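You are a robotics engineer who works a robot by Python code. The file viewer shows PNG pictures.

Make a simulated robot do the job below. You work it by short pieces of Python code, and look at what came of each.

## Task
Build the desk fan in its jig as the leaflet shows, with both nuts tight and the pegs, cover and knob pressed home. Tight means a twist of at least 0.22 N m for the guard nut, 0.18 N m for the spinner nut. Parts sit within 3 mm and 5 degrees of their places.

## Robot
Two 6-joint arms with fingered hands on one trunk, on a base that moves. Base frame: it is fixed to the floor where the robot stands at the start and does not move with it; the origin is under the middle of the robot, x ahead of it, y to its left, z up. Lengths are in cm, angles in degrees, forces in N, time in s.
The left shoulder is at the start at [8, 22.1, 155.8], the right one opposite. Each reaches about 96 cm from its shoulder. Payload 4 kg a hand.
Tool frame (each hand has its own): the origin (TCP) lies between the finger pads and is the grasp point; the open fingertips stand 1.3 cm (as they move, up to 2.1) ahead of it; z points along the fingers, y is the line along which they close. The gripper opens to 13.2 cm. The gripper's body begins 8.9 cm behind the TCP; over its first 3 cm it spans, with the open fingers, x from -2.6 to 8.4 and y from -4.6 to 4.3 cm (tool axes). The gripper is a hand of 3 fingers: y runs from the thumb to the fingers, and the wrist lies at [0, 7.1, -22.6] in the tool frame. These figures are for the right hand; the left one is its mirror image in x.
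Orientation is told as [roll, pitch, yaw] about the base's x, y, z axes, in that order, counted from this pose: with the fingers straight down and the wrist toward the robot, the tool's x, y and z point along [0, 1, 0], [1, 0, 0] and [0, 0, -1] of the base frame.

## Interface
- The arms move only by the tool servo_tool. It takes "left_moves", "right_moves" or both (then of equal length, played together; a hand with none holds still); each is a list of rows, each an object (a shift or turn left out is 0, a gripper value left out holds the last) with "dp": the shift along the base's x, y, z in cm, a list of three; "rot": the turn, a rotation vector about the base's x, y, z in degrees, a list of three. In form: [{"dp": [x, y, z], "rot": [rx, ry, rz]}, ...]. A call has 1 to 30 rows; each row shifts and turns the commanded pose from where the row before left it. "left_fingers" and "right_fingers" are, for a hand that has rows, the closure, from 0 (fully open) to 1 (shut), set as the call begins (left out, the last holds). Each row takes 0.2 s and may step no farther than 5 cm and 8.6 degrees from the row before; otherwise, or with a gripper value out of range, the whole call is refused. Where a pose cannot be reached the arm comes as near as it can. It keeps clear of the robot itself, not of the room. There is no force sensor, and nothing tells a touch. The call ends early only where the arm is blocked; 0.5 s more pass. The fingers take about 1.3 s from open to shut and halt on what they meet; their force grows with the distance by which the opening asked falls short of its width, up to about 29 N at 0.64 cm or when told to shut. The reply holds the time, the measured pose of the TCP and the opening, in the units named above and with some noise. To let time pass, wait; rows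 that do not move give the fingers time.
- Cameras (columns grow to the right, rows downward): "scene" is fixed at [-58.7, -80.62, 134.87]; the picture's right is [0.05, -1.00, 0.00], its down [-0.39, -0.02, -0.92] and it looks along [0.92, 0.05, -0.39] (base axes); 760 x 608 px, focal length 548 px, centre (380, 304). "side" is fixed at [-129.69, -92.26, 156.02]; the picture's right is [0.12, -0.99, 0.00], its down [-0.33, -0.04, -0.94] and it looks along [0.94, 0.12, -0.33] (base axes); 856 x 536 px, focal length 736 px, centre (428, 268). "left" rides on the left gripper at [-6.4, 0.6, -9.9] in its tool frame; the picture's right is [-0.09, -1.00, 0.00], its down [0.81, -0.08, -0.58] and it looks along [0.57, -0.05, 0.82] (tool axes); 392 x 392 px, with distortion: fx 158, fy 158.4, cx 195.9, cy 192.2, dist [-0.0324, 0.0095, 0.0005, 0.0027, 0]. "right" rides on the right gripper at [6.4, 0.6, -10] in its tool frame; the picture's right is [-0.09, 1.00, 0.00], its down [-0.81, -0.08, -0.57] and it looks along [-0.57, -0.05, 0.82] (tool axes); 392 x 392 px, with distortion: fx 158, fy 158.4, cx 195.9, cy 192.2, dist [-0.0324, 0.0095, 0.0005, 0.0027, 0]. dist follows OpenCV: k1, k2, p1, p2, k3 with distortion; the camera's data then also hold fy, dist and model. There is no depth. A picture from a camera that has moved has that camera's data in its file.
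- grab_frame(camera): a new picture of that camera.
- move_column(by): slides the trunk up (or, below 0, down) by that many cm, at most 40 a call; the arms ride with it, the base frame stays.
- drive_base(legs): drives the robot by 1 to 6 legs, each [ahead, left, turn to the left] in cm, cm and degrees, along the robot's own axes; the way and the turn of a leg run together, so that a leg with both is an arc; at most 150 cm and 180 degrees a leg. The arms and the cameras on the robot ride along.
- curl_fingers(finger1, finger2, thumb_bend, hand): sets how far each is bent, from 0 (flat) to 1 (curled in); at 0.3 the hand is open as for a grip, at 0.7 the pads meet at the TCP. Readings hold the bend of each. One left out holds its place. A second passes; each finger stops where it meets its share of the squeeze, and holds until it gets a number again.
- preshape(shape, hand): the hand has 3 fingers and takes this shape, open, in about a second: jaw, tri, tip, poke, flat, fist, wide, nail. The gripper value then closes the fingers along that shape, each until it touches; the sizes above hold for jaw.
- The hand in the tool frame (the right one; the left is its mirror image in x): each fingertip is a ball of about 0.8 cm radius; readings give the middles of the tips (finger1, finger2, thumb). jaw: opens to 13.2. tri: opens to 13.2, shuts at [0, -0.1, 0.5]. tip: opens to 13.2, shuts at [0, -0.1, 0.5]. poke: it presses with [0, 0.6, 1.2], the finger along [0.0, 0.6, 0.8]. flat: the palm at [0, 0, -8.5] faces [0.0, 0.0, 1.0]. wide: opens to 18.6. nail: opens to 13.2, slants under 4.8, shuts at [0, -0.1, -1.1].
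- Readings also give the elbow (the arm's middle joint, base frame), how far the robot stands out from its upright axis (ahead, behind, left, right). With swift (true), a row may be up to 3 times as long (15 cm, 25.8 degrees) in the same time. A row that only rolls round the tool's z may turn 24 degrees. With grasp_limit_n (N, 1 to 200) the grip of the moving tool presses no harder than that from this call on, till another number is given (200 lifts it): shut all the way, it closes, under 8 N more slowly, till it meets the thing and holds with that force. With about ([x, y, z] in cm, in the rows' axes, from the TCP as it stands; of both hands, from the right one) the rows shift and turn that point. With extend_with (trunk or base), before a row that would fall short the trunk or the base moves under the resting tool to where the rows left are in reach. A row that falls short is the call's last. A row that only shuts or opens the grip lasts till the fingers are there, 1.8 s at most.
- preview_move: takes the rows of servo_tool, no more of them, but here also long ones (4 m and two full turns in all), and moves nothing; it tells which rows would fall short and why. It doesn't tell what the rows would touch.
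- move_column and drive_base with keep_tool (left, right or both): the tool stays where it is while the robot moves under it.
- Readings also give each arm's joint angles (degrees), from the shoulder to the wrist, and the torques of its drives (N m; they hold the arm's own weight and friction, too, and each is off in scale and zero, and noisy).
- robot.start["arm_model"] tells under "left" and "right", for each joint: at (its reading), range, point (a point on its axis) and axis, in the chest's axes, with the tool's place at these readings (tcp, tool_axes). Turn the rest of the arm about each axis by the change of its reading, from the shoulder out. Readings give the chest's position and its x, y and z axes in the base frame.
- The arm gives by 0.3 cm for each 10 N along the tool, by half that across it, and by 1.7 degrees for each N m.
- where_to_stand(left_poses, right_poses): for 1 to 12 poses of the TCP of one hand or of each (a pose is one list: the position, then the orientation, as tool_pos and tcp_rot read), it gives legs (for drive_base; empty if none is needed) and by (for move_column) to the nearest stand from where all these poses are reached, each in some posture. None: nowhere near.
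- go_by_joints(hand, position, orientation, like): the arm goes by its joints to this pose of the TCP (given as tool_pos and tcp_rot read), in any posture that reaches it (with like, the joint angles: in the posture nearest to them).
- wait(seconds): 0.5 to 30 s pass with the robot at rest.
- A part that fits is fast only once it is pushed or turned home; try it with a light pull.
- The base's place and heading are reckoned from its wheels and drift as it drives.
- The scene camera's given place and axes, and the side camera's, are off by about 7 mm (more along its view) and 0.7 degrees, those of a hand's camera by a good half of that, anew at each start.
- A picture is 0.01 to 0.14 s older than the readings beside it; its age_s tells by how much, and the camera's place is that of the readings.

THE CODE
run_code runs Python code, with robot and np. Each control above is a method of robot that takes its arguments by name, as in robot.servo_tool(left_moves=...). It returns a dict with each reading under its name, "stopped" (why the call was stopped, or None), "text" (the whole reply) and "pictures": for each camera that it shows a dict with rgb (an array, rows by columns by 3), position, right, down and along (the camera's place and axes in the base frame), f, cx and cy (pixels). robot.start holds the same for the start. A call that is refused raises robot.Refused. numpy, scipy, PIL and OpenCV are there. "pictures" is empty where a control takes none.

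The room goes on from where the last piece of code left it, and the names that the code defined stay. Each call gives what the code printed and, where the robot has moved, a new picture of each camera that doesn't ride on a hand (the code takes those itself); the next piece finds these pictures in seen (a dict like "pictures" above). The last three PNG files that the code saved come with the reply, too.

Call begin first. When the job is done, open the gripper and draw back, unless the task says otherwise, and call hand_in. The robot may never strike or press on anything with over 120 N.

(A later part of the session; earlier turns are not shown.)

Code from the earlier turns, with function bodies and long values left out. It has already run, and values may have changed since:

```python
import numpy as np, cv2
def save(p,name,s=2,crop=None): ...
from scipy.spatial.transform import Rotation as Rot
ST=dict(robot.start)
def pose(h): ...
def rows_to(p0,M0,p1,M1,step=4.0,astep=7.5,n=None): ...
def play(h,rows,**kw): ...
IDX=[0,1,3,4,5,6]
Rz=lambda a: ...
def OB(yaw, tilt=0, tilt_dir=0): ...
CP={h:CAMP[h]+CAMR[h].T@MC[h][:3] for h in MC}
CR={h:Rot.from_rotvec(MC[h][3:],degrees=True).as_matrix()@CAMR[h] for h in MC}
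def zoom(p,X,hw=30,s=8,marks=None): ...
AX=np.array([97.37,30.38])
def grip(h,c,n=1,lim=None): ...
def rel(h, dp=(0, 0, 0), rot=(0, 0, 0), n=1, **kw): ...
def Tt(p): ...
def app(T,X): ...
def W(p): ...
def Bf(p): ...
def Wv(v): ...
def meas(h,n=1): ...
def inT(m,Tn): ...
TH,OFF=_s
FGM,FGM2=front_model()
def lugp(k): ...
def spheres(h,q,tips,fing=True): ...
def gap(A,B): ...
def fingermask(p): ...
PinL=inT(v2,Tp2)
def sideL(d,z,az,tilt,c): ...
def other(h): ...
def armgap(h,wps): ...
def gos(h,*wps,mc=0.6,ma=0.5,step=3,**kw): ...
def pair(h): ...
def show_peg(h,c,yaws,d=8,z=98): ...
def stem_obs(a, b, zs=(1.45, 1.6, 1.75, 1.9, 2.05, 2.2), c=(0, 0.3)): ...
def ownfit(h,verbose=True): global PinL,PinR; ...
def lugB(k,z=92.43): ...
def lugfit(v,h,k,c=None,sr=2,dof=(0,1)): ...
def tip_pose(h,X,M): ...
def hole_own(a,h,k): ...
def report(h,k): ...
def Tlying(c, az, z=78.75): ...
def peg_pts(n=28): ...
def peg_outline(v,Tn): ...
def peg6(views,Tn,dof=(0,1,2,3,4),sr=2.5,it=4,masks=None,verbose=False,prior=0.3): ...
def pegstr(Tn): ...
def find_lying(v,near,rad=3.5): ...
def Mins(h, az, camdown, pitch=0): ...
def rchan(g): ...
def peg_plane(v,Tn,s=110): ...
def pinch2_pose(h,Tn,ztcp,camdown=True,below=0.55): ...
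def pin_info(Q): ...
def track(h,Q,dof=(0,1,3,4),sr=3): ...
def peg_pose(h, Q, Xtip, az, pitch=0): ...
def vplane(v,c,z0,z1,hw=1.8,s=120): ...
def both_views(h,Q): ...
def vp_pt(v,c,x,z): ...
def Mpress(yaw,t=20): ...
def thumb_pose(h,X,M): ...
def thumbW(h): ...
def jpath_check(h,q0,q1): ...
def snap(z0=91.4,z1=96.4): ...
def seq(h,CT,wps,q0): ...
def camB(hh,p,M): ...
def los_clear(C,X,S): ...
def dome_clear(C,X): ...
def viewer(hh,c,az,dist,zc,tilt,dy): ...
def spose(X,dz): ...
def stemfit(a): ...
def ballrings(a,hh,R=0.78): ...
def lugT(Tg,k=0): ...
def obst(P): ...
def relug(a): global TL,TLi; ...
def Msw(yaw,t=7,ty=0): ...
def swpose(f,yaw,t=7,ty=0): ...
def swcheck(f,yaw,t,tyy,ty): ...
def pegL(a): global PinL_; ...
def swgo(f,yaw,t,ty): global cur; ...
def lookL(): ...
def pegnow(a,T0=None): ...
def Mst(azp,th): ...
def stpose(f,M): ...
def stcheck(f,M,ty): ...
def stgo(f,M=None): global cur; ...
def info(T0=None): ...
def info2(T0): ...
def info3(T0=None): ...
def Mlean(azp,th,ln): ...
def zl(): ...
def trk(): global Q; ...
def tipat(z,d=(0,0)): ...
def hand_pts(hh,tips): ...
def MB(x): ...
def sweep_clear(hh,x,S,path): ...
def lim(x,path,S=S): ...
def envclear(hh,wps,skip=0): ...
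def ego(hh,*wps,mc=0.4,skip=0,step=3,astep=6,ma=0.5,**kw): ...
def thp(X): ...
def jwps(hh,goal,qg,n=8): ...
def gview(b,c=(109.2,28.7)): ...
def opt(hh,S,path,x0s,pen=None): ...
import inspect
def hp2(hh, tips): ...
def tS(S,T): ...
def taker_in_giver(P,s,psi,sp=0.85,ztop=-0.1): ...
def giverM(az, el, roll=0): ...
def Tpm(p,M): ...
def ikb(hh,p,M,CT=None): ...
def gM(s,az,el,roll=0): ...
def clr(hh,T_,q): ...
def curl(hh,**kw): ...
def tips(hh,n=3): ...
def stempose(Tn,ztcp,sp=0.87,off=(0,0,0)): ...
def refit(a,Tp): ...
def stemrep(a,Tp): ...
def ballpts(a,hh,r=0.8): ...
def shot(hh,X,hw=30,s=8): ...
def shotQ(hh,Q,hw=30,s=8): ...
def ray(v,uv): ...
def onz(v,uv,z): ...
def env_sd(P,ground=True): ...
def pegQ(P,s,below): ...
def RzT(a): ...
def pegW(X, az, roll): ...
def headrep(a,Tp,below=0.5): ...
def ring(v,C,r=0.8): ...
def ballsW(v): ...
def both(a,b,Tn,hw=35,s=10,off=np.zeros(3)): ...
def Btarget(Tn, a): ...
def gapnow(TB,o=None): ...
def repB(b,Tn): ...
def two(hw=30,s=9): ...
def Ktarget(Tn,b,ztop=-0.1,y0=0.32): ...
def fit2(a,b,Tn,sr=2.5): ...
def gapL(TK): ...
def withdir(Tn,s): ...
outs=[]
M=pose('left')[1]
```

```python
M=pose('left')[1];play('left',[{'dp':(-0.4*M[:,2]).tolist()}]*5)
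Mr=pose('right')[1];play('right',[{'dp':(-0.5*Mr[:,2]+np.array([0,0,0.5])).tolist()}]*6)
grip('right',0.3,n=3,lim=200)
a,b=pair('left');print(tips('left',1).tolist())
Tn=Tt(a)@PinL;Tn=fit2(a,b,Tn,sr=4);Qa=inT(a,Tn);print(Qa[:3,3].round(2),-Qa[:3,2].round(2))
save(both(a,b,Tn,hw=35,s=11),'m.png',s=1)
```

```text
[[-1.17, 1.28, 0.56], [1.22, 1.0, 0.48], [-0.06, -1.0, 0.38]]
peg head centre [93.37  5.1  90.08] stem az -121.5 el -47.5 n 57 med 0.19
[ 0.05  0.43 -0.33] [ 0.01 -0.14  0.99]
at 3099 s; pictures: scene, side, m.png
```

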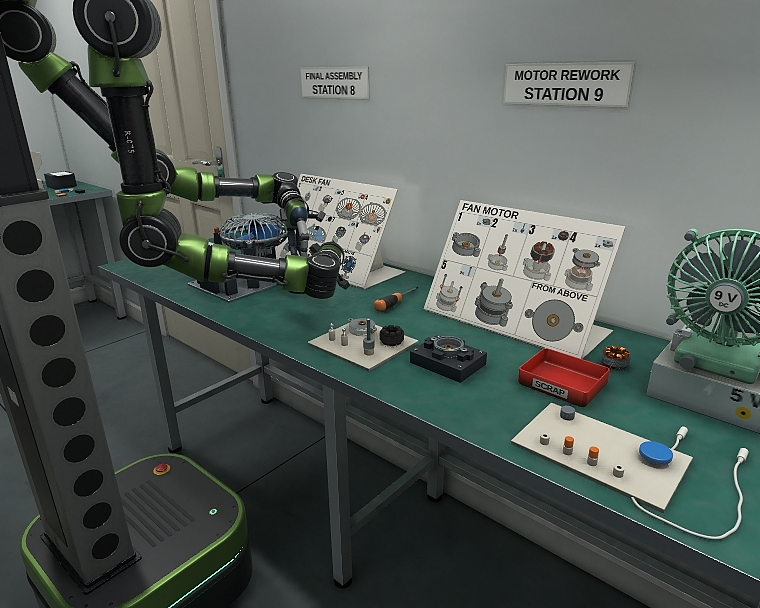

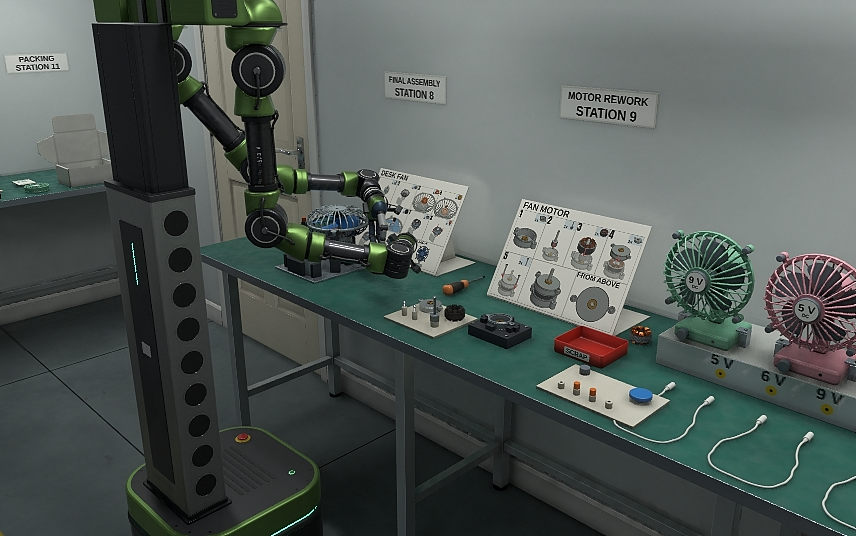

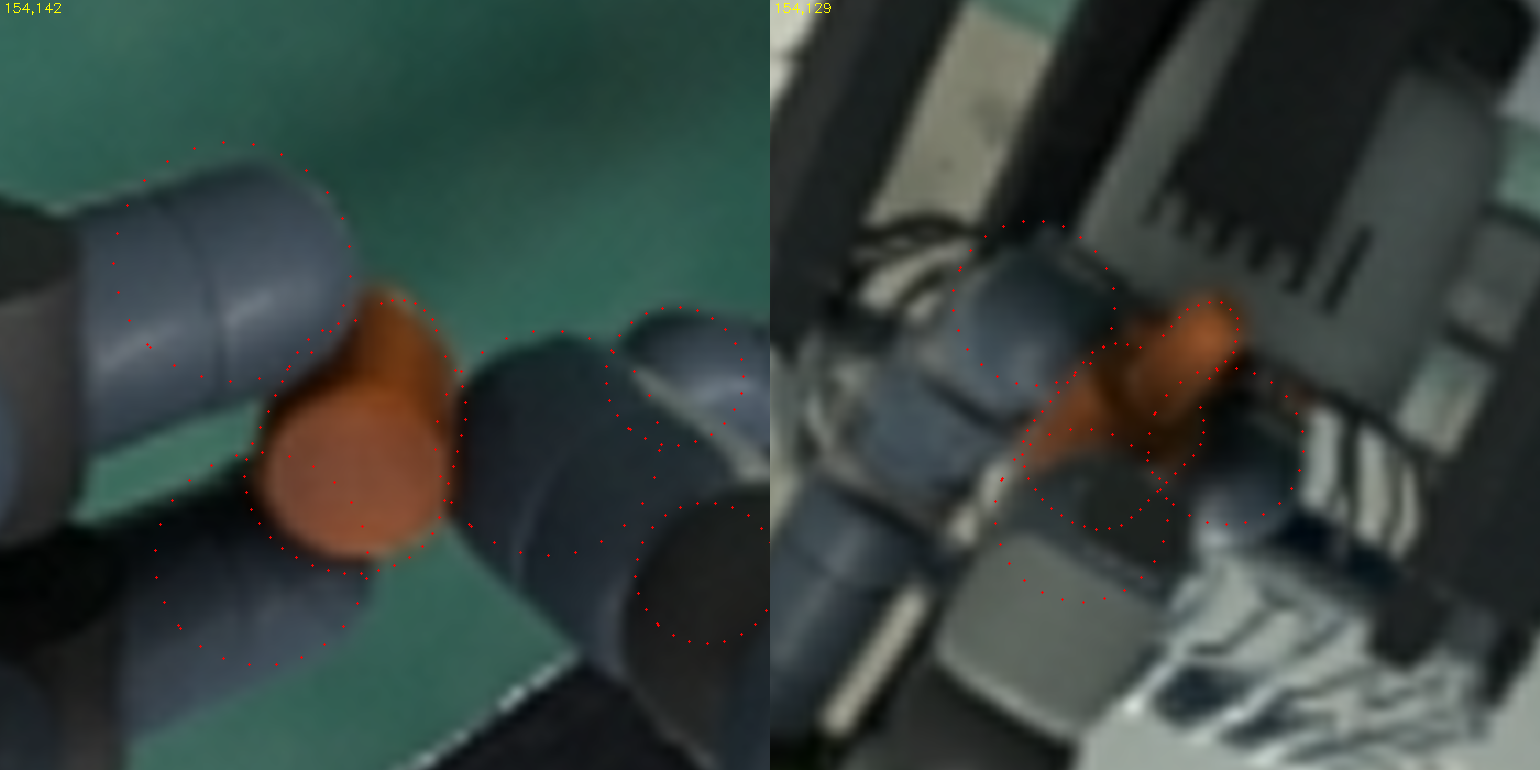

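```python
QL=Qa.copy()
def spoke_pts():
    prof=np.array([[3,96.8],[7.05,96.35],[9.53,94.17],[9.6,92.3]]);P=[]
    for a_,b_ in zip(prof[:-1],prof[1:]): P+=[a_+(b_-a_)*s for s in np.linspace(0,1,16)]
    P=np.array(P);out=[]
    for j in range(24):
        t=np.radians(44.1+15*j);out.append(np.c_[AX[0]+P[:,0]*np.cos(t),AX[1]+P[:,0]*np.sin(t),P[:,1],np.full(len(P),0.16)])
    return np.vstack(out)
SPK=spoke_pts()
print(FGM2.shape if hasattr(FGM2,'shape') else type(FGM2));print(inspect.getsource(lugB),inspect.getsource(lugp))
def spokegap(hh,p,M,tp):
    S=tS(hp2(hh,tp),Tpm(p,M));S[:,:3]=(S[:,:3]-OFF)@Rz(TH);return gap(S,SPK)
def ins_pose(Q,Xtip,yaw):
    M=OB(yaw);a_=M@Q[:3,2];ax=np.cross(a_,[0,0,1.]);M=Rot.from_rotvec(ax/max(np.linalg.norm(ax),1e-9)*np.arcsin(np.linalg.norm(ax))).as_matrix()@M
    return Xtip-M@app(Q,np.array([[0,0,-2.7]]))[0],M
for k in (0,2,3):
    for dy in (-20,-10,0,10,20,110,120,130,-110,-120,-130,180):
        yaw=44.1+90*k+180+dy;p,M=ins_pose(QL,W([*lugB(k)[:2],92.2]),yaw);q,e,m=ikb('left',p,M)
        print(k,dy,round(yaw%360),'gap shut %.2f open %.2f'%(spokegap('left',p,M,[[-1.2,1.2,.5],[1.2,1.2,.5],[0,-1.0,.4]]),spokegap('left',p,M,[[-1.2,1.6,.5],[1.2,1.6,.5],[0,-1.4,.4]])),q[IDX].round(0),round(e,1),round(m))
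```

```text
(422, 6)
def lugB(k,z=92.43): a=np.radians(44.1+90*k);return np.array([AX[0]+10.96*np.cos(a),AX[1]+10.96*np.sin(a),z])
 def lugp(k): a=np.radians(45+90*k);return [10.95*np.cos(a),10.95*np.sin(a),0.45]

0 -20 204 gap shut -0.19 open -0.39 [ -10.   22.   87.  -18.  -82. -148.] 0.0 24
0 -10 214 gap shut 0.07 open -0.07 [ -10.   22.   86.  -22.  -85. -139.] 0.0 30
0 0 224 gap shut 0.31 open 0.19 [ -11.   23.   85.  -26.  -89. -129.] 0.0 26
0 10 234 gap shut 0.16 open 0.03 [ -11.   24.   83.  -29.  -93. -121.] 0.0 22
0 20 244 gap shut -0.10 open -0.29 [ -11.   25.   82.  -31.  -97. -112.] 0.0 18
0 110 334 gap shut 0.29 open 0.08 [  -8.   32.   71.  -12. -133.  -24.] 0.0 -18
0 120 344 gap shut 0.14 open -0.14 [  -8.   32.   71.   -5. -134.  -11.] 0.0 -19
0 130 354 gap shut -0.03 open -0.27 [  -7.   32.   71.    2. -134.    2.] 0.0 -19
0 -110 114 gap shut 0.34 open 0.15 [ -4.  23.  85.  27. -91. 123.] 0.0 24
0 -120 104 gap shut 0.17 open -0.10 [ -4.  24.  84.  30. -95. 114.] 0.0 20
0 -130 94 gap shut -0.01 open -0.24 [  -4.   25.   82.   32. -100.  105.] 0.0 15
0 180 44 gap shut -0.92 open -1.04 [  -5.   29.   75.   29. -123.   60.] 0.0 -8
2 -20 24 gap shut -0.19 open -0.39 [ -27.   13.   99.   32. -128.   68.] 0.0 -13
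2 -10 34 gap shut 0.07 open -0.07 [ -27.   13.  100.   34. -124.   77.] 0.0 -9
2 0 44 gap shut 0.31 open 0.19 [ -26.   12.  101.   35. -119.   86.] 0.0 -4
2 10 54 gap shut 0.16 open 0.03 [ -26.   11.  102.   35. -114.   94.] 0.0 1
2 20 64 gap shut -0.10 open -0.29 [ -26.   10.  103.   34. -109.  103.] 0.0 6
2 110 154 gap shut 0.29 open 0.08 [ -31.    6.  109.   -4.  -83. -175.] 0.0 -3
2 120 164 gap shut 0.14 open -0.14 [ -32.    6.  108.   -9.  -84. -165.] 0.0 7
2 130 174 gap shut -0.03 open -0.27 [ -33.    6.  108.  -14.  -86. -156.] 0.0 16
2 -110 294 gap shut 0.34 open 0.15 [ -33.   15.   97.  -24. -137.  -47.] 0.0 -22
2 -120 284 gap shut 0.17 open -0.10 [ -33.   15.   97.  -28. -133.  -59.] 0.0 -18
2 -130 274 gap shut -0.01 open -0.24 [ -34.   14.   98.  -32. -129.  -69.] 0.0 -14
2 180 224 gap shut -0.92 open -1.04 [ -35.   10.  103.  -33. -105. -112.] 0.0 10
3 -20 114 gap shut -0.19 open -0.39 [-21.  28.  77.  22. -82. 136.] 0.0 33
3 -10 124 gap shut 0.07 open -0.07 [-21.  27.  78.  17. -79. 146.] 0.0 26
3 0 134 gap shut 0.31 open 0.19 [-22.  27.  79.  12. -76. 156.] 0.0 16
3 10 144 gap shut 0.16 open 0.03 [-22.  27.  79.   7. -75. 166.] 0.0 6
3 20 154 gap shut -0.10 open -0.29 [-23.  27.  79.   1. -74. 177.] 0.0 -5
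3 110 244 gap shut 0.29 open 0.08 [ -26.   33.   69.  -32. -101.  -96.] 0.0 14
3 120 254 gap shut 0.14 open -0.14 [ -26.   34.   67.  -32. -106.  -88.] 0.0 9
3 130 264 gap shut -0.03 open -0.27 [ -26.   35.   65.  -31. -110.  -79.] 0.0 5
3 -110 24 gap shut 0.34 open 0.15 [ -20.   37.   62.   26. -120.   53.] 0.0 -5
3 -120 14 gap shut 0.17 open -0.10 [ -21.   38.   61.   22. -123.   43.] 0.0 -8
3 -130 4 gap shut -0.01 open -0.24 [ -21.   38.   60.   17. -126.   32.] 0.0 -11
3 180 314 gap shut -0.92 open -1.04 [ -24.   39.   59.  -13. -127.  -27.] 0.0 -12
at 3099 s; pictures: none, as the robot has not moved
```

```python
def view_search(hv,k,hins,pins,Mins_,azs,dists=(11,13,15),zcs=(95,97),tilts=(45,60,75),dys=(-35,-20,0,20,35),tipsv=None,CT=None,c=None,zt=92.8):
    qi=ikb(hins,pins,Mins_,CT)[0];Si=np.vstack([spheres(hins,qi,[[-1.2,1.6,.5],[1.2,1.6,.5],[0,-1.4,.4]])])
    tipsv=tipsv or [[1.2,7.4,.5],[-1.2,7.4,.5],[0,-7.5,.4]];res=[];c=lugB(k) if c is None else c
    for az in azs:
      for dist in dists:
        for zc in zcs:
          for tilt in tilts:
            for dy in dys:
                p,M=viewer(hv,c,az,dist,zc,tilt,dy);S=hand_pts(hv,tipsv);P=(p+S[:,:3]@M.T-OFF)@Rz(TH);ce=(env_sd(P)-S[:,3]).min()
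                if ce<1.0: continue
                d=CR[hv]@M.T@(W([c[0],c[1],zt])-(p+M@CP[hv]));uv=158*d[:2]/d[2]
                if d[2]<0 or abs(uv).max()>150: continue
                # line of sight must miss own fingers
                C0=CP[hv];C1=M.T@(W([c[0],c[1],zt])-p);L=C0+np.linspace(0.25,1,15)[:,None]*(C1-C0)
                if (np.linalg.norm(L[:,None]-S[None,:30,:3],axis=2)-S[None,:30,3]).min()<1.0: continue
                q,e,m=ikb(hv,p,M,CT)
                if e>0.1 or m<4: continue
                g=gap(Si,spheres(hv,q,tipsv))
                if g<1.5: continue
                A_=spheres(hv,q,tipsv)[:-54];PB=(A_[:,:3]-OFF)@Rz(TH);ok=PB[:,0]>66;ca=(env_sd(PB[ok])-A_[ok,3]).min()
                if ca<1: continue
                res.append((az,dist,zc,tilt,dy,round(ce,1),round(ca,1),round(g,1),round(m),uv.round(0).tolist(),q[IDX].round(0).tolist()))
    return res
k=3;pI,MI=ins_pose(QL,W([*lugB(k)[:2],92.3]),134.1)
res=view_search('right',k,'left',pI,MI,(75,90,105,120))
print(len(res))
for r in res: 
    if r[1]<=13: print(r)
```

```text
14
(105, 13, 95, 75, 0, np.float64(2.1), np.float64(8.1), np.float64(1.5), 10, [-1.0, -92.0], [3.0, 25.0, 58.0, 84.0, -67.0, 162.0])
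(105, 13, 97, 75, 0, np.float64(3.6), np.float64(9.0), np.float64(1.8), 6, [-1.0, -125.0], [3.0, 24.0, 63.0, 82.0, -68.0, 166.0])
(120, 13, 95, 75, 0, np.float64(2.7), np.float64(4.0), np.float64(2.1), 24, [-1.0, -92.0], [2.0, 43.0, 26.0, 85.0, -80.0, 147.0])
(120, 13, 97, 75, 0, np.float64(3.7), np.float64(4.9), np.float64(1.9), 18, [-1.0, -125.0], [2.0, 40.0, 36.0, 84.0, -80.0, 154.0])
at 3099 s; pictures: none, as the robot has not moved
```

```python
grip('right',0.0,n=2)
pr,Mr=pose('right')
ego('right',(pr+Wv([0,-5,2]),Mr),mc=1,ma=0)
k=3;h='left'
pI,MI=ins_pose(QL,W([*lugB(k)[:2],95.5]),134.1)
ego('left',(W([98,9,98]),Rot.from_matrix([pose('left')[1],MI]).mean().as_matrix()),(W([104,16,99.5]),MI),(pI,MI),mc=1,ma=1,step=2,astep=5)
pv,Mv=viewer('right',lugB(k),116,13.5,95.5,75,0);print(Bf(pv))
w=[(pv-Mv@[0,0,8],Mv),(pv,Mv)]
print(envclear('right',w),armgap('right',w))
a,b=pair('left');save(zoom(a,Tt(a)[:3,3],hw=45,s=8),'m.png',s=1)
```

```text
hand 5.05 arm 4.67 margin 34 err 0.00 gap 6.5
hand 1.84 arm 7.44 margin 9 err 0.00 gap 8.1
[106.266  20.489  98.88 ]
(1.48, 3.24, 10, 0.28) 2.7013801409959717
at 3106 s; pictures: scene, side, m.png
```

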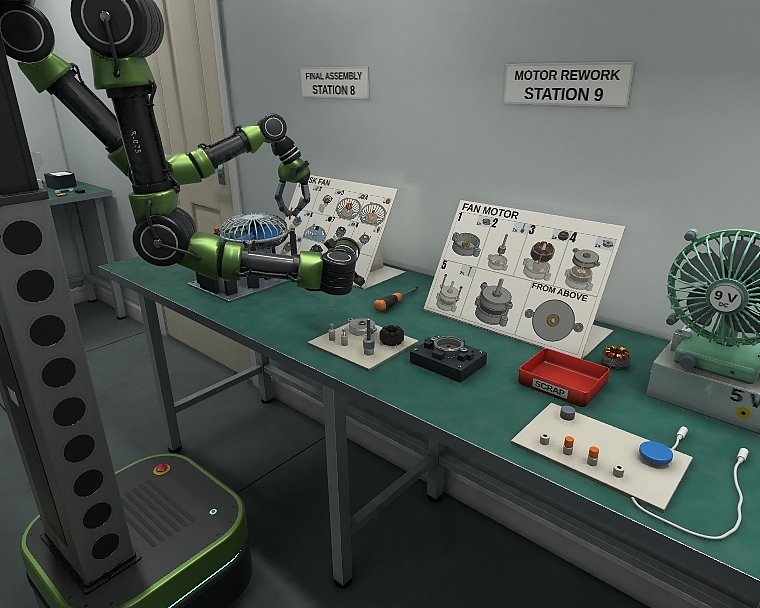

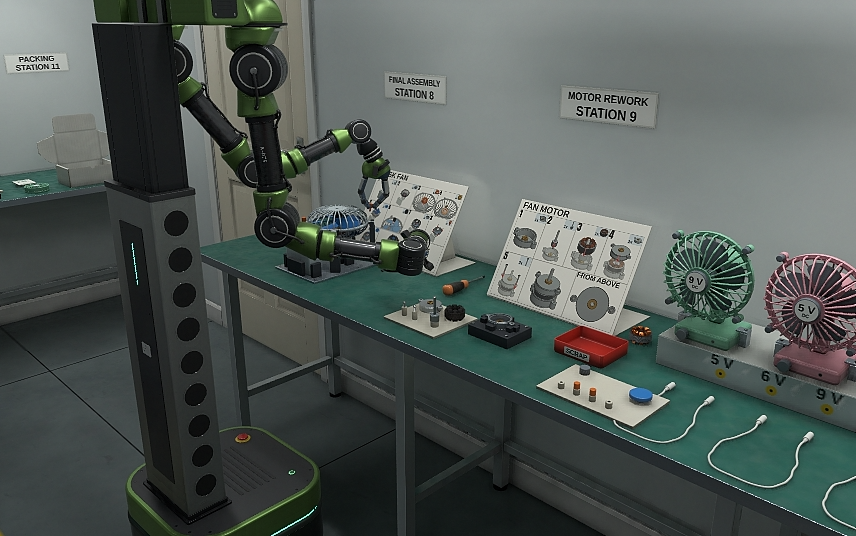

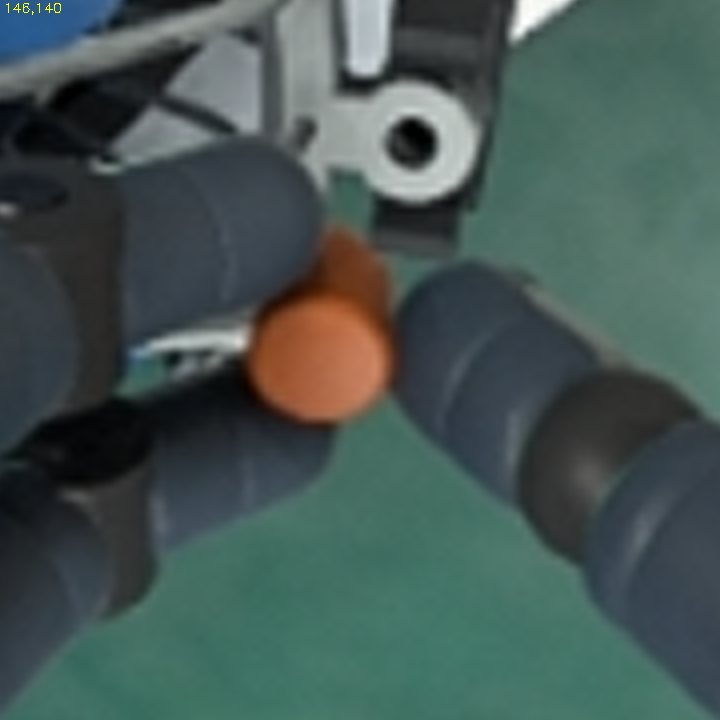

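```python
pv,Mv=viewer('right',lugB(k),111,13.5,95.5,75,0)
w=[(pv-Mv@[0,0,8]+Wv([-1.5,0,0]),Mv),(pv,Mv)]
ego('right',*w,mc=1.2,ma=1.5,step=2,astep=5)
a,b=pair('left')
save(np.hstack([vplane(v,lugB(k),91,99.5,hw=2.2,s=100) for v in (b,a)]),'m.png',s=1)
save(b,'g.png',s=2)
```

```text
hand 3.15 arm 6.18 margin 13 err 0.00 gap 2.5
at 3111 s; pictures: scene, side, m.png, g.png
```

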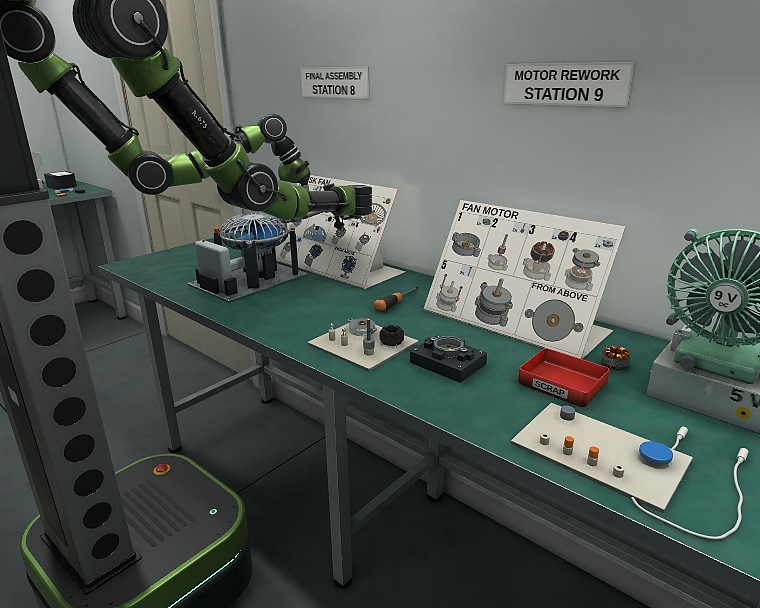

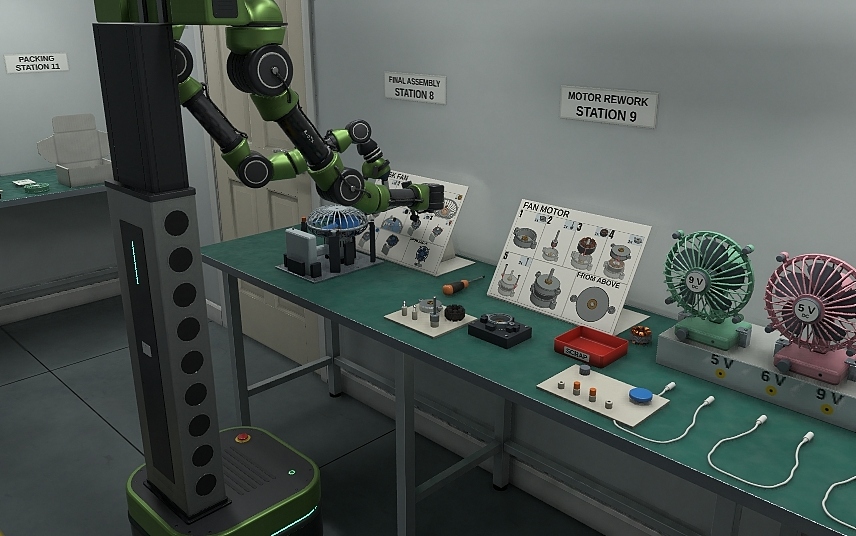

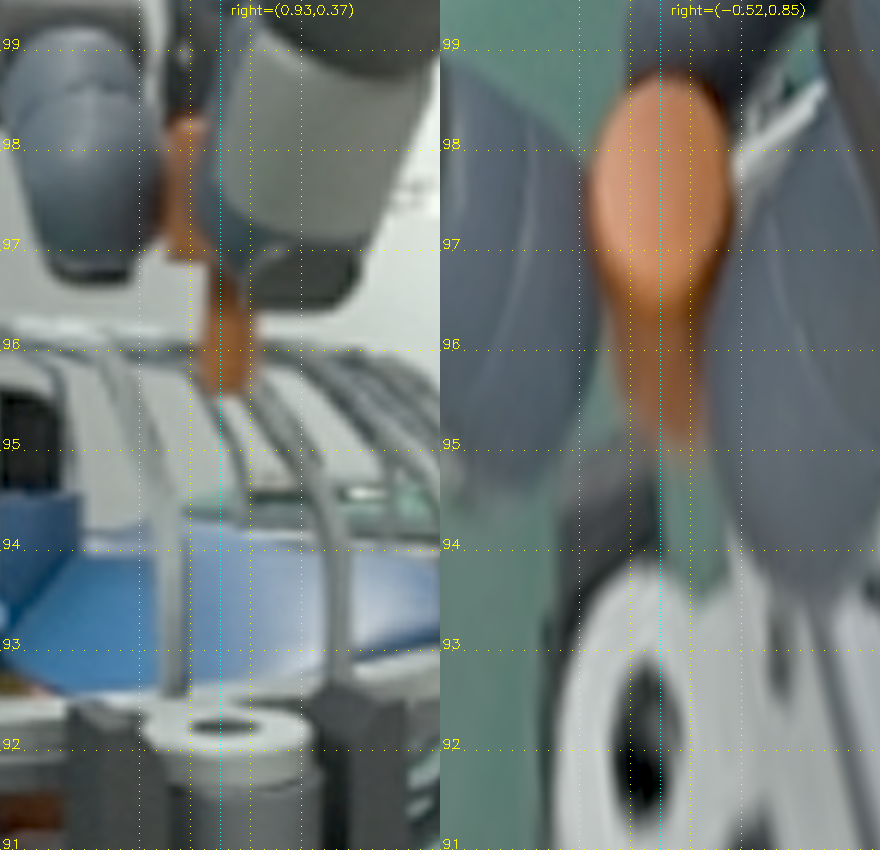

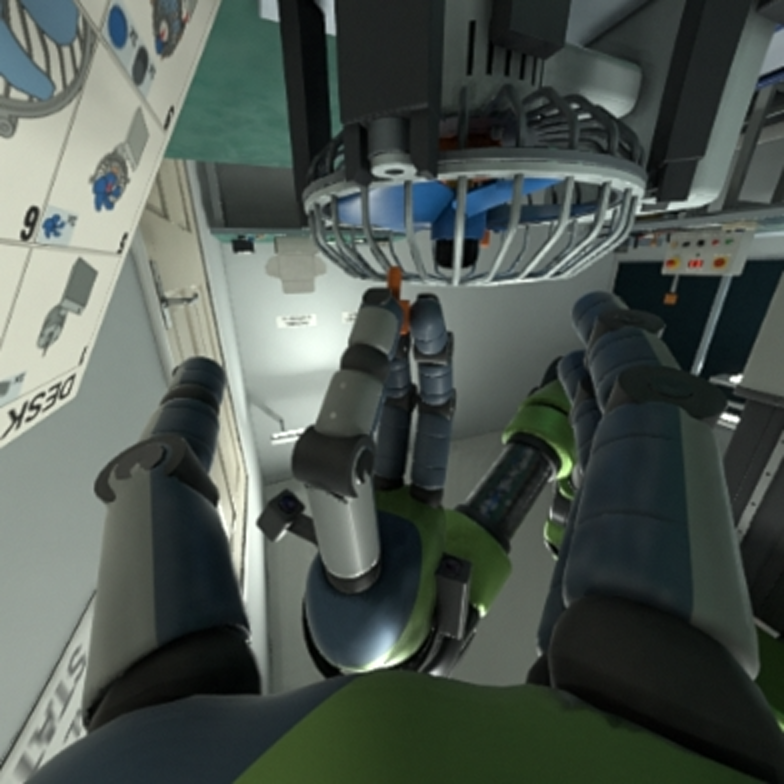

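```python
pI,MI=ins_pose(QL,W([*lugB(k)[:2],92.3]),134.1)
res=view_search('right',k,'left',pI,MI,(55,65,75,85),dists=(14,16,18),zcs=(95,97),tilts=(60,75),dys=(-20,0,20,35))
for r in res: print(r)
```

```text
(55, 16, 97, 75, 0, np.float64(1.3), np.float64(13.4), np.float64(2.3), 37, [-1.0, -111.0], [-6.0, -9.0, 104.0, 31.0, -16.0, -135.0])
(55, 18, 95, 75, -20, np.float64(1.6), np.float64(12.3), np.float64(1.6), 44, [64.0, -85.0], [-12.0, -12.0, 103.0, -59.0, -20.0, -43.0])
(55, 18, 97, 75, 0, np.float64(2.3), np.float64(15.0), np.float64(3.9), 29, [-1.0, -105.0], [-4.0, -11.0, 106.0, 40.0, -17.0, -143.0])
(65, 16, 97, 75, 0, np.float64(2.1), np.float64(14.7), np.float64(1.9), 7, [-1.0, -111.0], [-0.0, -4.0, 100.0, 61.0, -28.0, -165.0])
(65, 18, 95, 60, -20, np.float64(1.1), np.float64(13.1), np.float64(1.6), 46, [59.0, -37.0], [-7.0, -5.0, 101.0, -11.0, -26.0, -103.0])
(65, 18, 95, 75, -20, np.float64(2.2), np.float64(14.1), np.float64(2.1), 47, [64.0, -85.0], [-4.0, -8.0, 100.0, 2.0, -10.0, -105.0])
(65, 18, 97, 60, -20, np.float64(1.6), np.float64(14.2), np.float64(1.6), 43, [59.0, -57.0], [-7.0, -5.0, 104.0, -9.0, -29.0, -104.0])
(65, 18, 97, 60, 0, np.float64(1.2), np.float64(15.2), np.float64(2.6), 21, [-0.0, -53.0], [-1.0, -4.0, 103.0, 35.0, -36.0, -151.0])
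(65, 18, 97, 75, -20, np.float64(3.7), np.float64(15.1), np.float64(1.8), 44, [67.0, -109.0], [-4.0, -8.0, 103.0, 1.0, -14.0, -105.0])
(65, 18, 97, 75, 0, np.float64(3.4), np.float64(16.4), np.float64(3.3), 4, [-1.0, -105.0], [3.0, -5.0, 101.0, 64.0, -30.0, -168.0])
(75, 18, 95, 60, -20, np.float64(1.7), np.float64(14.4), np.float64(1.9), 36, [59.0, -37.0], [-2.0, -0.0, 96.0, 21.0, -27.0, -136.0])
(75, 18, 95, 60, 35, np.float64(2.5), np.float64(15.8), np.float64(1.7), 7, [-112.0, -38.0], [7.0, 11.0, 83.0, 69.0, -77.0, 165.0])
(75, 18, 95, 75, -20, np.float64(2.9), np.float64(15.5), np.float64(2.7), 11, [64.0, -85.0], [1.0, -3.0, 94.0, 57.0, -19.0, -161.0])
(75, 18, 95, 75, 35, np.float64(5.0), np.float64(14.6), np.float64(2.3), 5, [-125.0, -86.0], [10.0, 13.0, 76.0, 82.0, -80.0, 167.0])
(75, 18, 97, 60, -20, np.float64(2.4), np.float64(15.4), np.float64(2.0), 38, [59.0, -57.0], [-2.0, -0.0, 100.0, 19.0, -30.0, -134.0])
(75, 18, 97, 60, 0, np.float64(2.5), np.float64(16.4), np.float64(2.3), 5, [-0.0, -53.0], [3.0, 2.0, 97.0, 50.0, -45.0, -167.0])
(75, 18, 97, 75, -20, np.float64(4.3), np.float64(16.4), np.float64(2.2), 19, [67.0, -109.0], [1.0, -3.0, 98.0, 49.0, -21.0, -153.0])
(85, 18, 95, 60, -20, np.float64(2.3), np.float64(15.3), np.float64(2.3), 13, [59.0, -37.0], [1.0, 5.0, 90.0, 42.0, -34.0, -159.0])
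(85, 18, 95, 75, 35, np.float64(5.3), np.float64(10.9), np.float64(1.5), 11, [-125.0, -86.0], [10.0, 23.0, 62.0, 82.0, -89.0, 161.0])
(85, 18, 97, 60, -20, np.float64(3.2), np.float64(16.3), np.float64(2.5), 17, [59.0, -57.0], [1.0, 5.0, 93.0, 39.0, -36.0, -155.0])
(85, 18, 97, 60, 35, np.float64(4.1), np.float64(13.4), np.float64(1.6), 10, [-114.0, -60.0], [8.0, 19.0, 75.0, 70.0, -87.0, 162.0])
at 3111 s; pictures: none, as the robot has not moved
```

```python
ro=np.array([np.cos(np.radians(314.1)),np.sin(np.radians(314.1)),0])
rel('left',0.15*ro+[-0.03,-0.01,-2.8],n=7)
a,b=pair('left');ims=[vplane(v,lugB(k),91.3,95.8,hw=1.6,s=140) for v in (b,a)]
pv2,Mv2=viewer('right',lugB(k),78,17.5,95.5,72,35)
ego('right',(pv-Mv@[0,0,5],Mv),(pv2,Mv2),mc=1.2,ma=1.2,step=2,astep=5)
a,b=pair('left');ims.append(vplane(b,lugB(k),91.3,95.8,hw=1.6,s=140))
save(np.hstack(ims),'m.png',s=1);save(zoom(a,W(lugB(k)),hw=30,s=12),'g.png',s=1)
```

```text
hand 3.78 arm 5.46 margin 6 err 0.00 gap -1.2
Traceback (most recent call last):
  File "code317", line 5, in <module>
    ego('right',(pv-Mv@[0,0,5],Mv),(pv2,Mv2),mc=1.2,ma=1.2,step=2,astep=5)
    ~~~^^^^^^^^^^^^^^^^^^^^^^^^^^^^^^^^^^^^^^^^^^^^^^^^^^^^^^^^^^^^^^^^^^^
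  File "code250", line 14, in ego
    if c[0]<mc or c[1]<0.2 or c[2]<1 or c[3]>0.3 or g<ma: raise RuntimeError('not moved')
                                                          ^^^^^^^^^^^^^^^^^^^^^^^^^^^^^^^
RuntimeError: not moved
at 3113 s; pictures: scene, side
```

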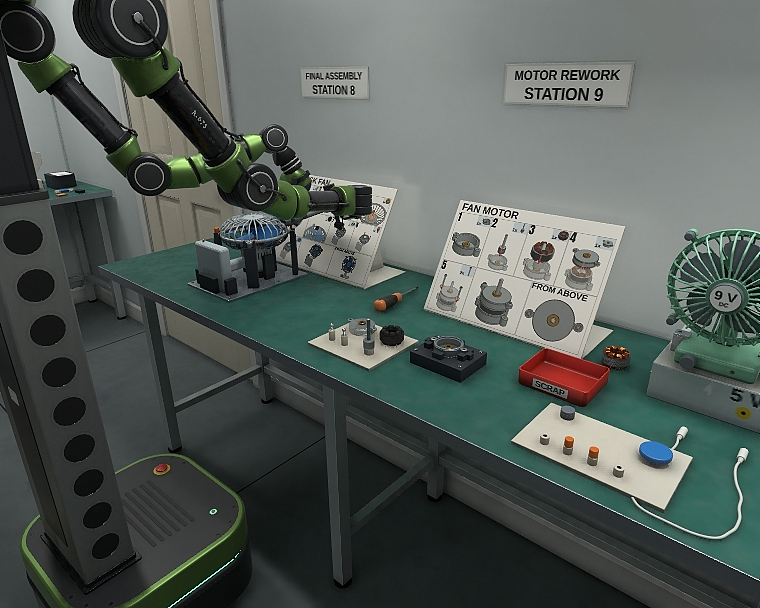

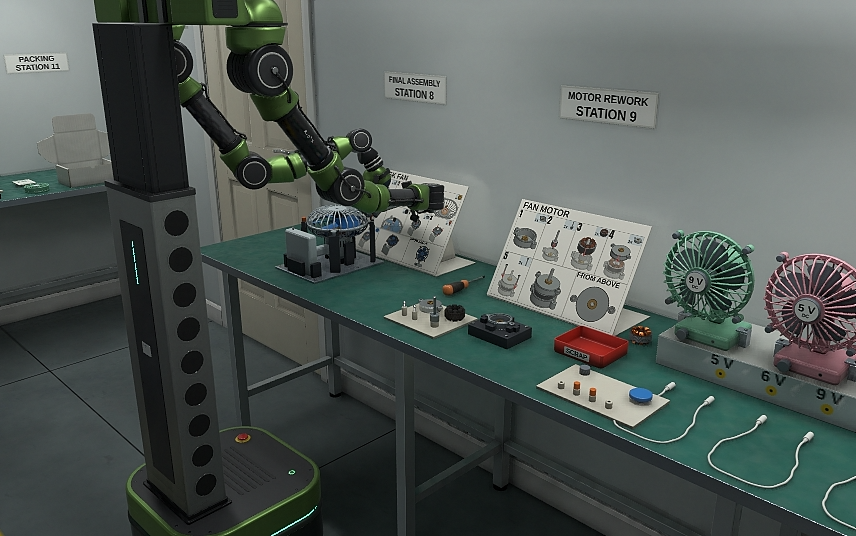

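```python
ego('right',(pv-Mv@[0,0,8]+Wv([-1,0,0]),Mv),(pv2-Mv2@[0,0,3],Mv2),(pv2,Mv2),mc=1.2,ma=1.2,step=2,astep=5)
a,b=pair('left');ims.append(vplane(b,lugB(k),91.3,95.8,hw=1.6,s=140))
save(np.hstack(ims),'m.png',s=1);save(zoom(a,W(lugB(k)),hw=30,s=12),'g.png',s=1)
```

```text
hand 4.06 arm 5.74 margin 6 err 0.00 gap 0.2
Traceback (most recent call last):
  File "code318", line 1, in <module>
    ego('right',(pv-Mv@[0,0,8]+Wv([-1,0,0]),Mv),(pv2-Mv2@[0,0,3],Mv2),(pv2,Mv2),mc=1.2,ma=1.2,step=2,astep=5)
    ~~~^^^^^^^^^^^^^^^^^^^^^^^^^^^^^^^^^^^^^^^^^^^^^^^^^^^^^^^^^^^^^^^^^^^^^^^^^^^^^^^^^^^^^^^^^^^^^^^^^^^^^^
  File "code250", line 14, in ego
    if c[0]<mc or c[1]<0.2 or c[2]<1 or c[3]>0.3 or g<ma: raise RuntimeError('not moved')
                                                          ^^^^^^^^^^^^^^^^^^^^^^^^^^^^^^^
RuntimeError: not moved
at 3113 s; pictures: none, as the robot has not moved
```

```python
ego('right',(pv-Mv@[0,0,10]+Wv([-1.5,0,0]),Mv),(pv2-Mv2@[0,0,5],Mv2),(pv2,Mv2),mc=1.2,ma=1.2,step=2,astep=5)
a,b=pair('left');ims.append(vplane(b,lugB(k),91.3,95.8,hw=1.6,s=140))
save(np.hstack(ims),'m.png',s=1);save(zoom(a,W(lugB(k)),hw=30,s=12),'g.png',s=1)
```

```text
hand 4.10 arm 5.78 margin 6 err 0.00 gap 1.5
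at 3117 s; pictures: scene, side, m.png, g.png
```

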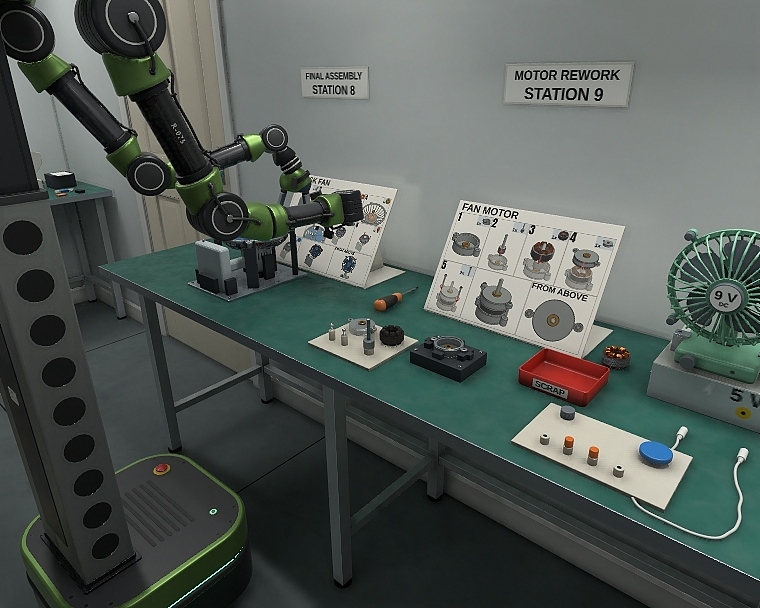

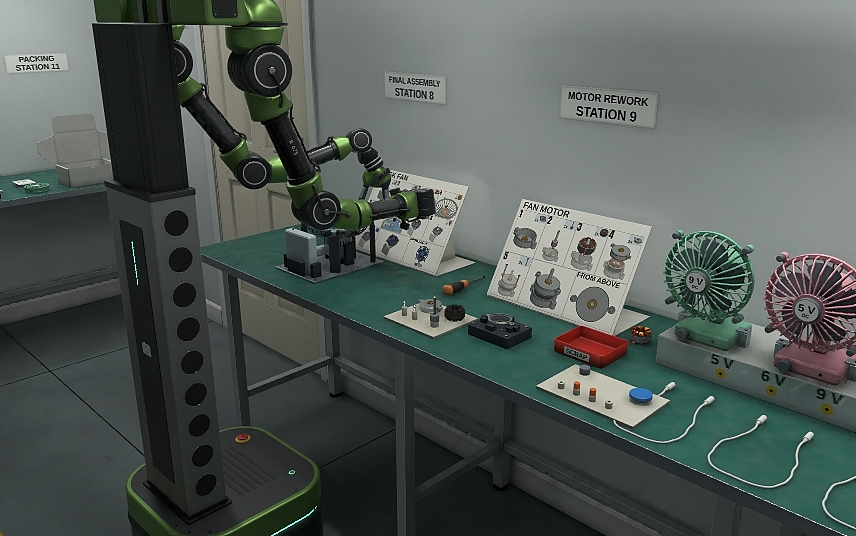

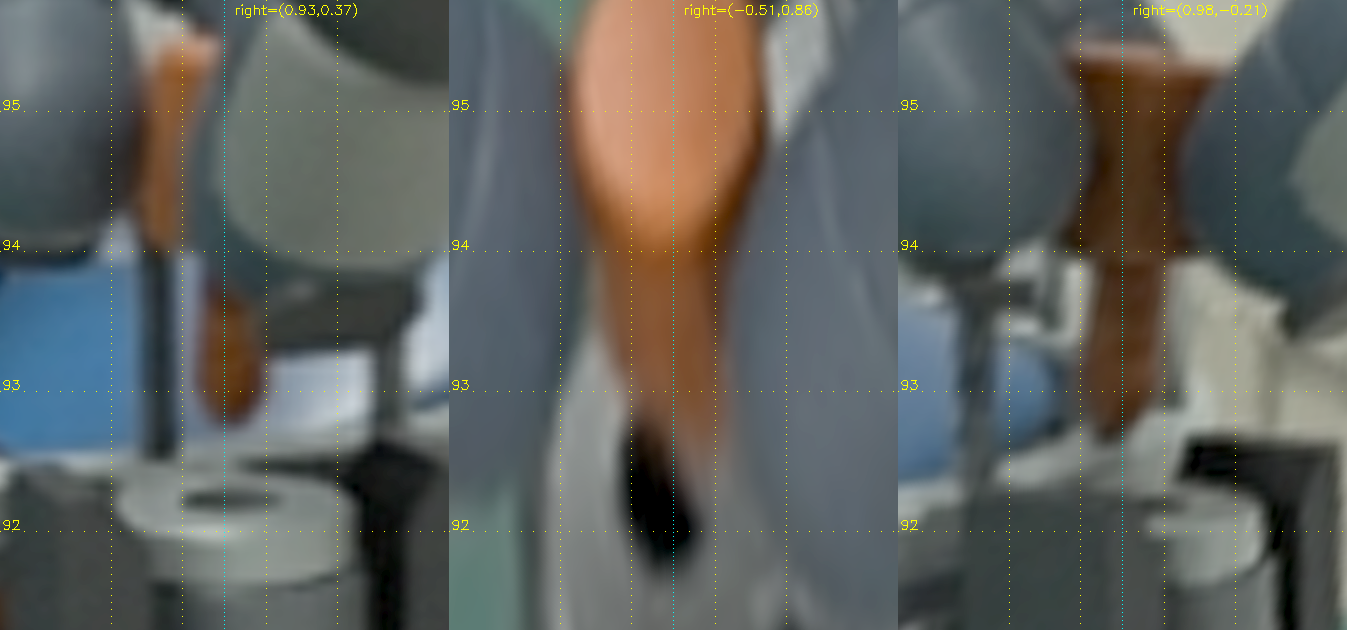

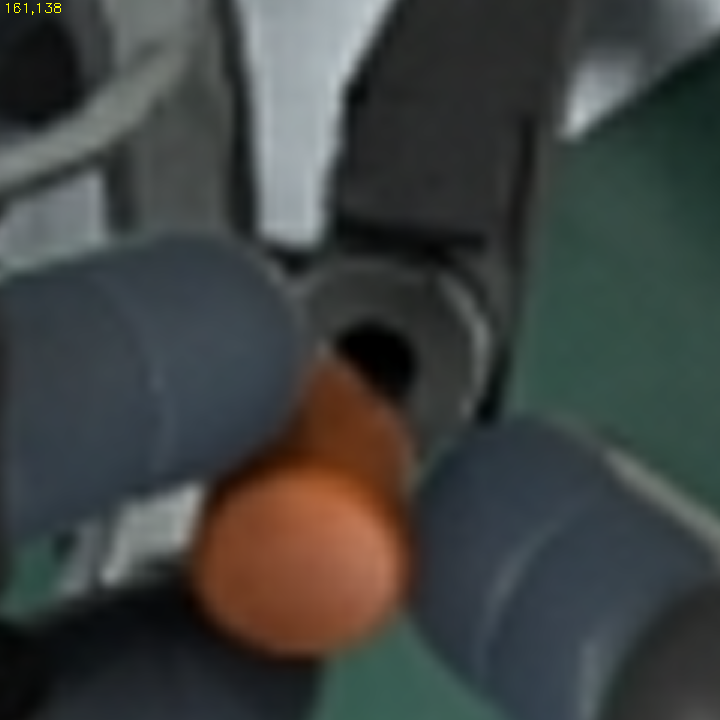

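```python
def rot_tip(hh,Xtip,rv,dp=(0,0,0),n=4):
    m=meas(hh);R_=Rot.from_rotvec(Wv(rv),degrees=True).as_matrix();p=Xtip+R_@(m['tp']-Xtip)+Wv(dp)
    return play(hh,rows_to(m['tp'],m['tM'],p,R_@m['tM'],0.15,1.5))
Xtip=W([*lugB(k)[:2],92.7])
rot_tip('left',Xtip,np.array([-0.85,-0.52,0])*5,(0.136,-0.225,-0.15))
a,b=pair('left');ims=[vplane(v,lugB(k),91.3,95.8,hw=1.6,s=140) for v in (b,a)]
save(np.hstack(ims),'m.png',s=1);save(zoom(a,W(lugB(k)),hw=30,s=12),'g.png',s=1)
print(spokegap('left',*pose('left'),ST['left_fingertips']),ST['left_fingertips'])
```

```text
0.41925627322271486 [[-1.17, 1.28, 0.56], [1.22, 1.0, 0.48], [-0.06, -1.0, 0.38]]
at 3119 s; pictures: scene, side, m.png, g.png
```

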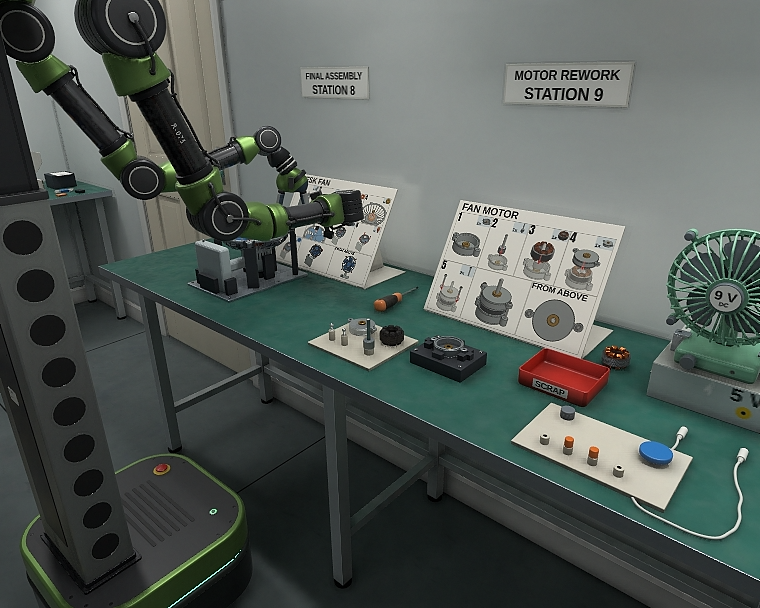

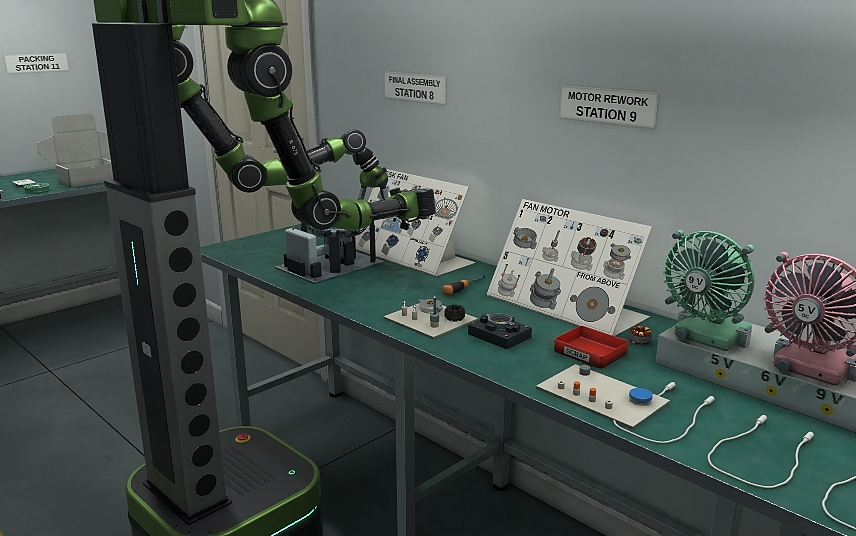

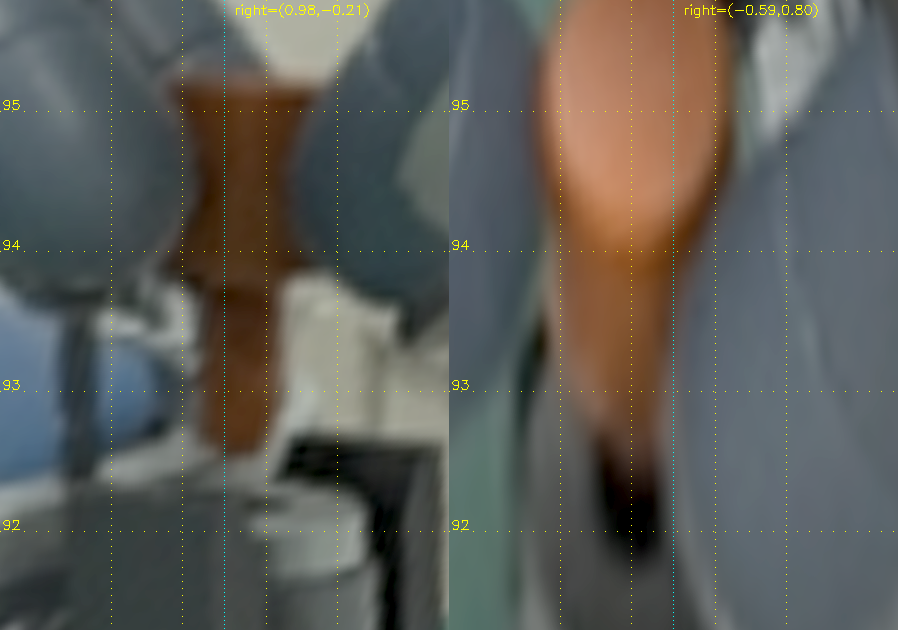

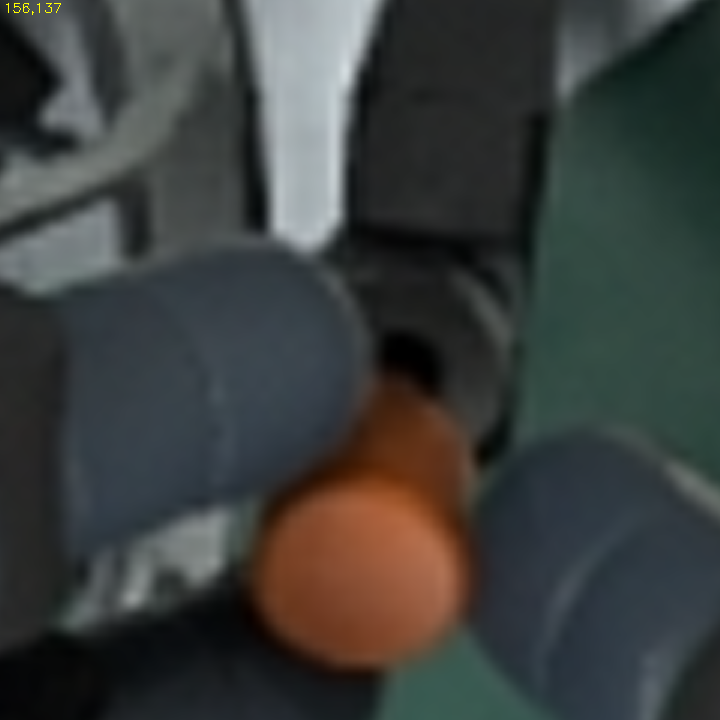

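```python
rel('left',(0.04,-0.02,0),n=1)
ego('right',(pv2-Mv2@[0,0,5],Mv2),(pv-Mv@[0,0,10]+Wv([-1.5,0,0]),Mv),(pv,Mv),mc=1.2,ma=1.0,step=2,astep=5)
def look(z0=91.3,z1=95.8,hw=1.4):
    a,b=pair(h);ims.append(np.vstack([vplane(v,lugB(k),z0,z1,hw=hw,s=130) for v in (b,a)]));return a,b
ims=[];a,b=look()
rel('left',(0,0,-0.2),n=2);a,b=look()
save(np.hstack(ims),'m.png',s=1)
```

```text
hand 3.15 arm 5.78 margin 6 err 0.00 gap 1.4
at 3124 s; pictures: scene, side, m.png
```

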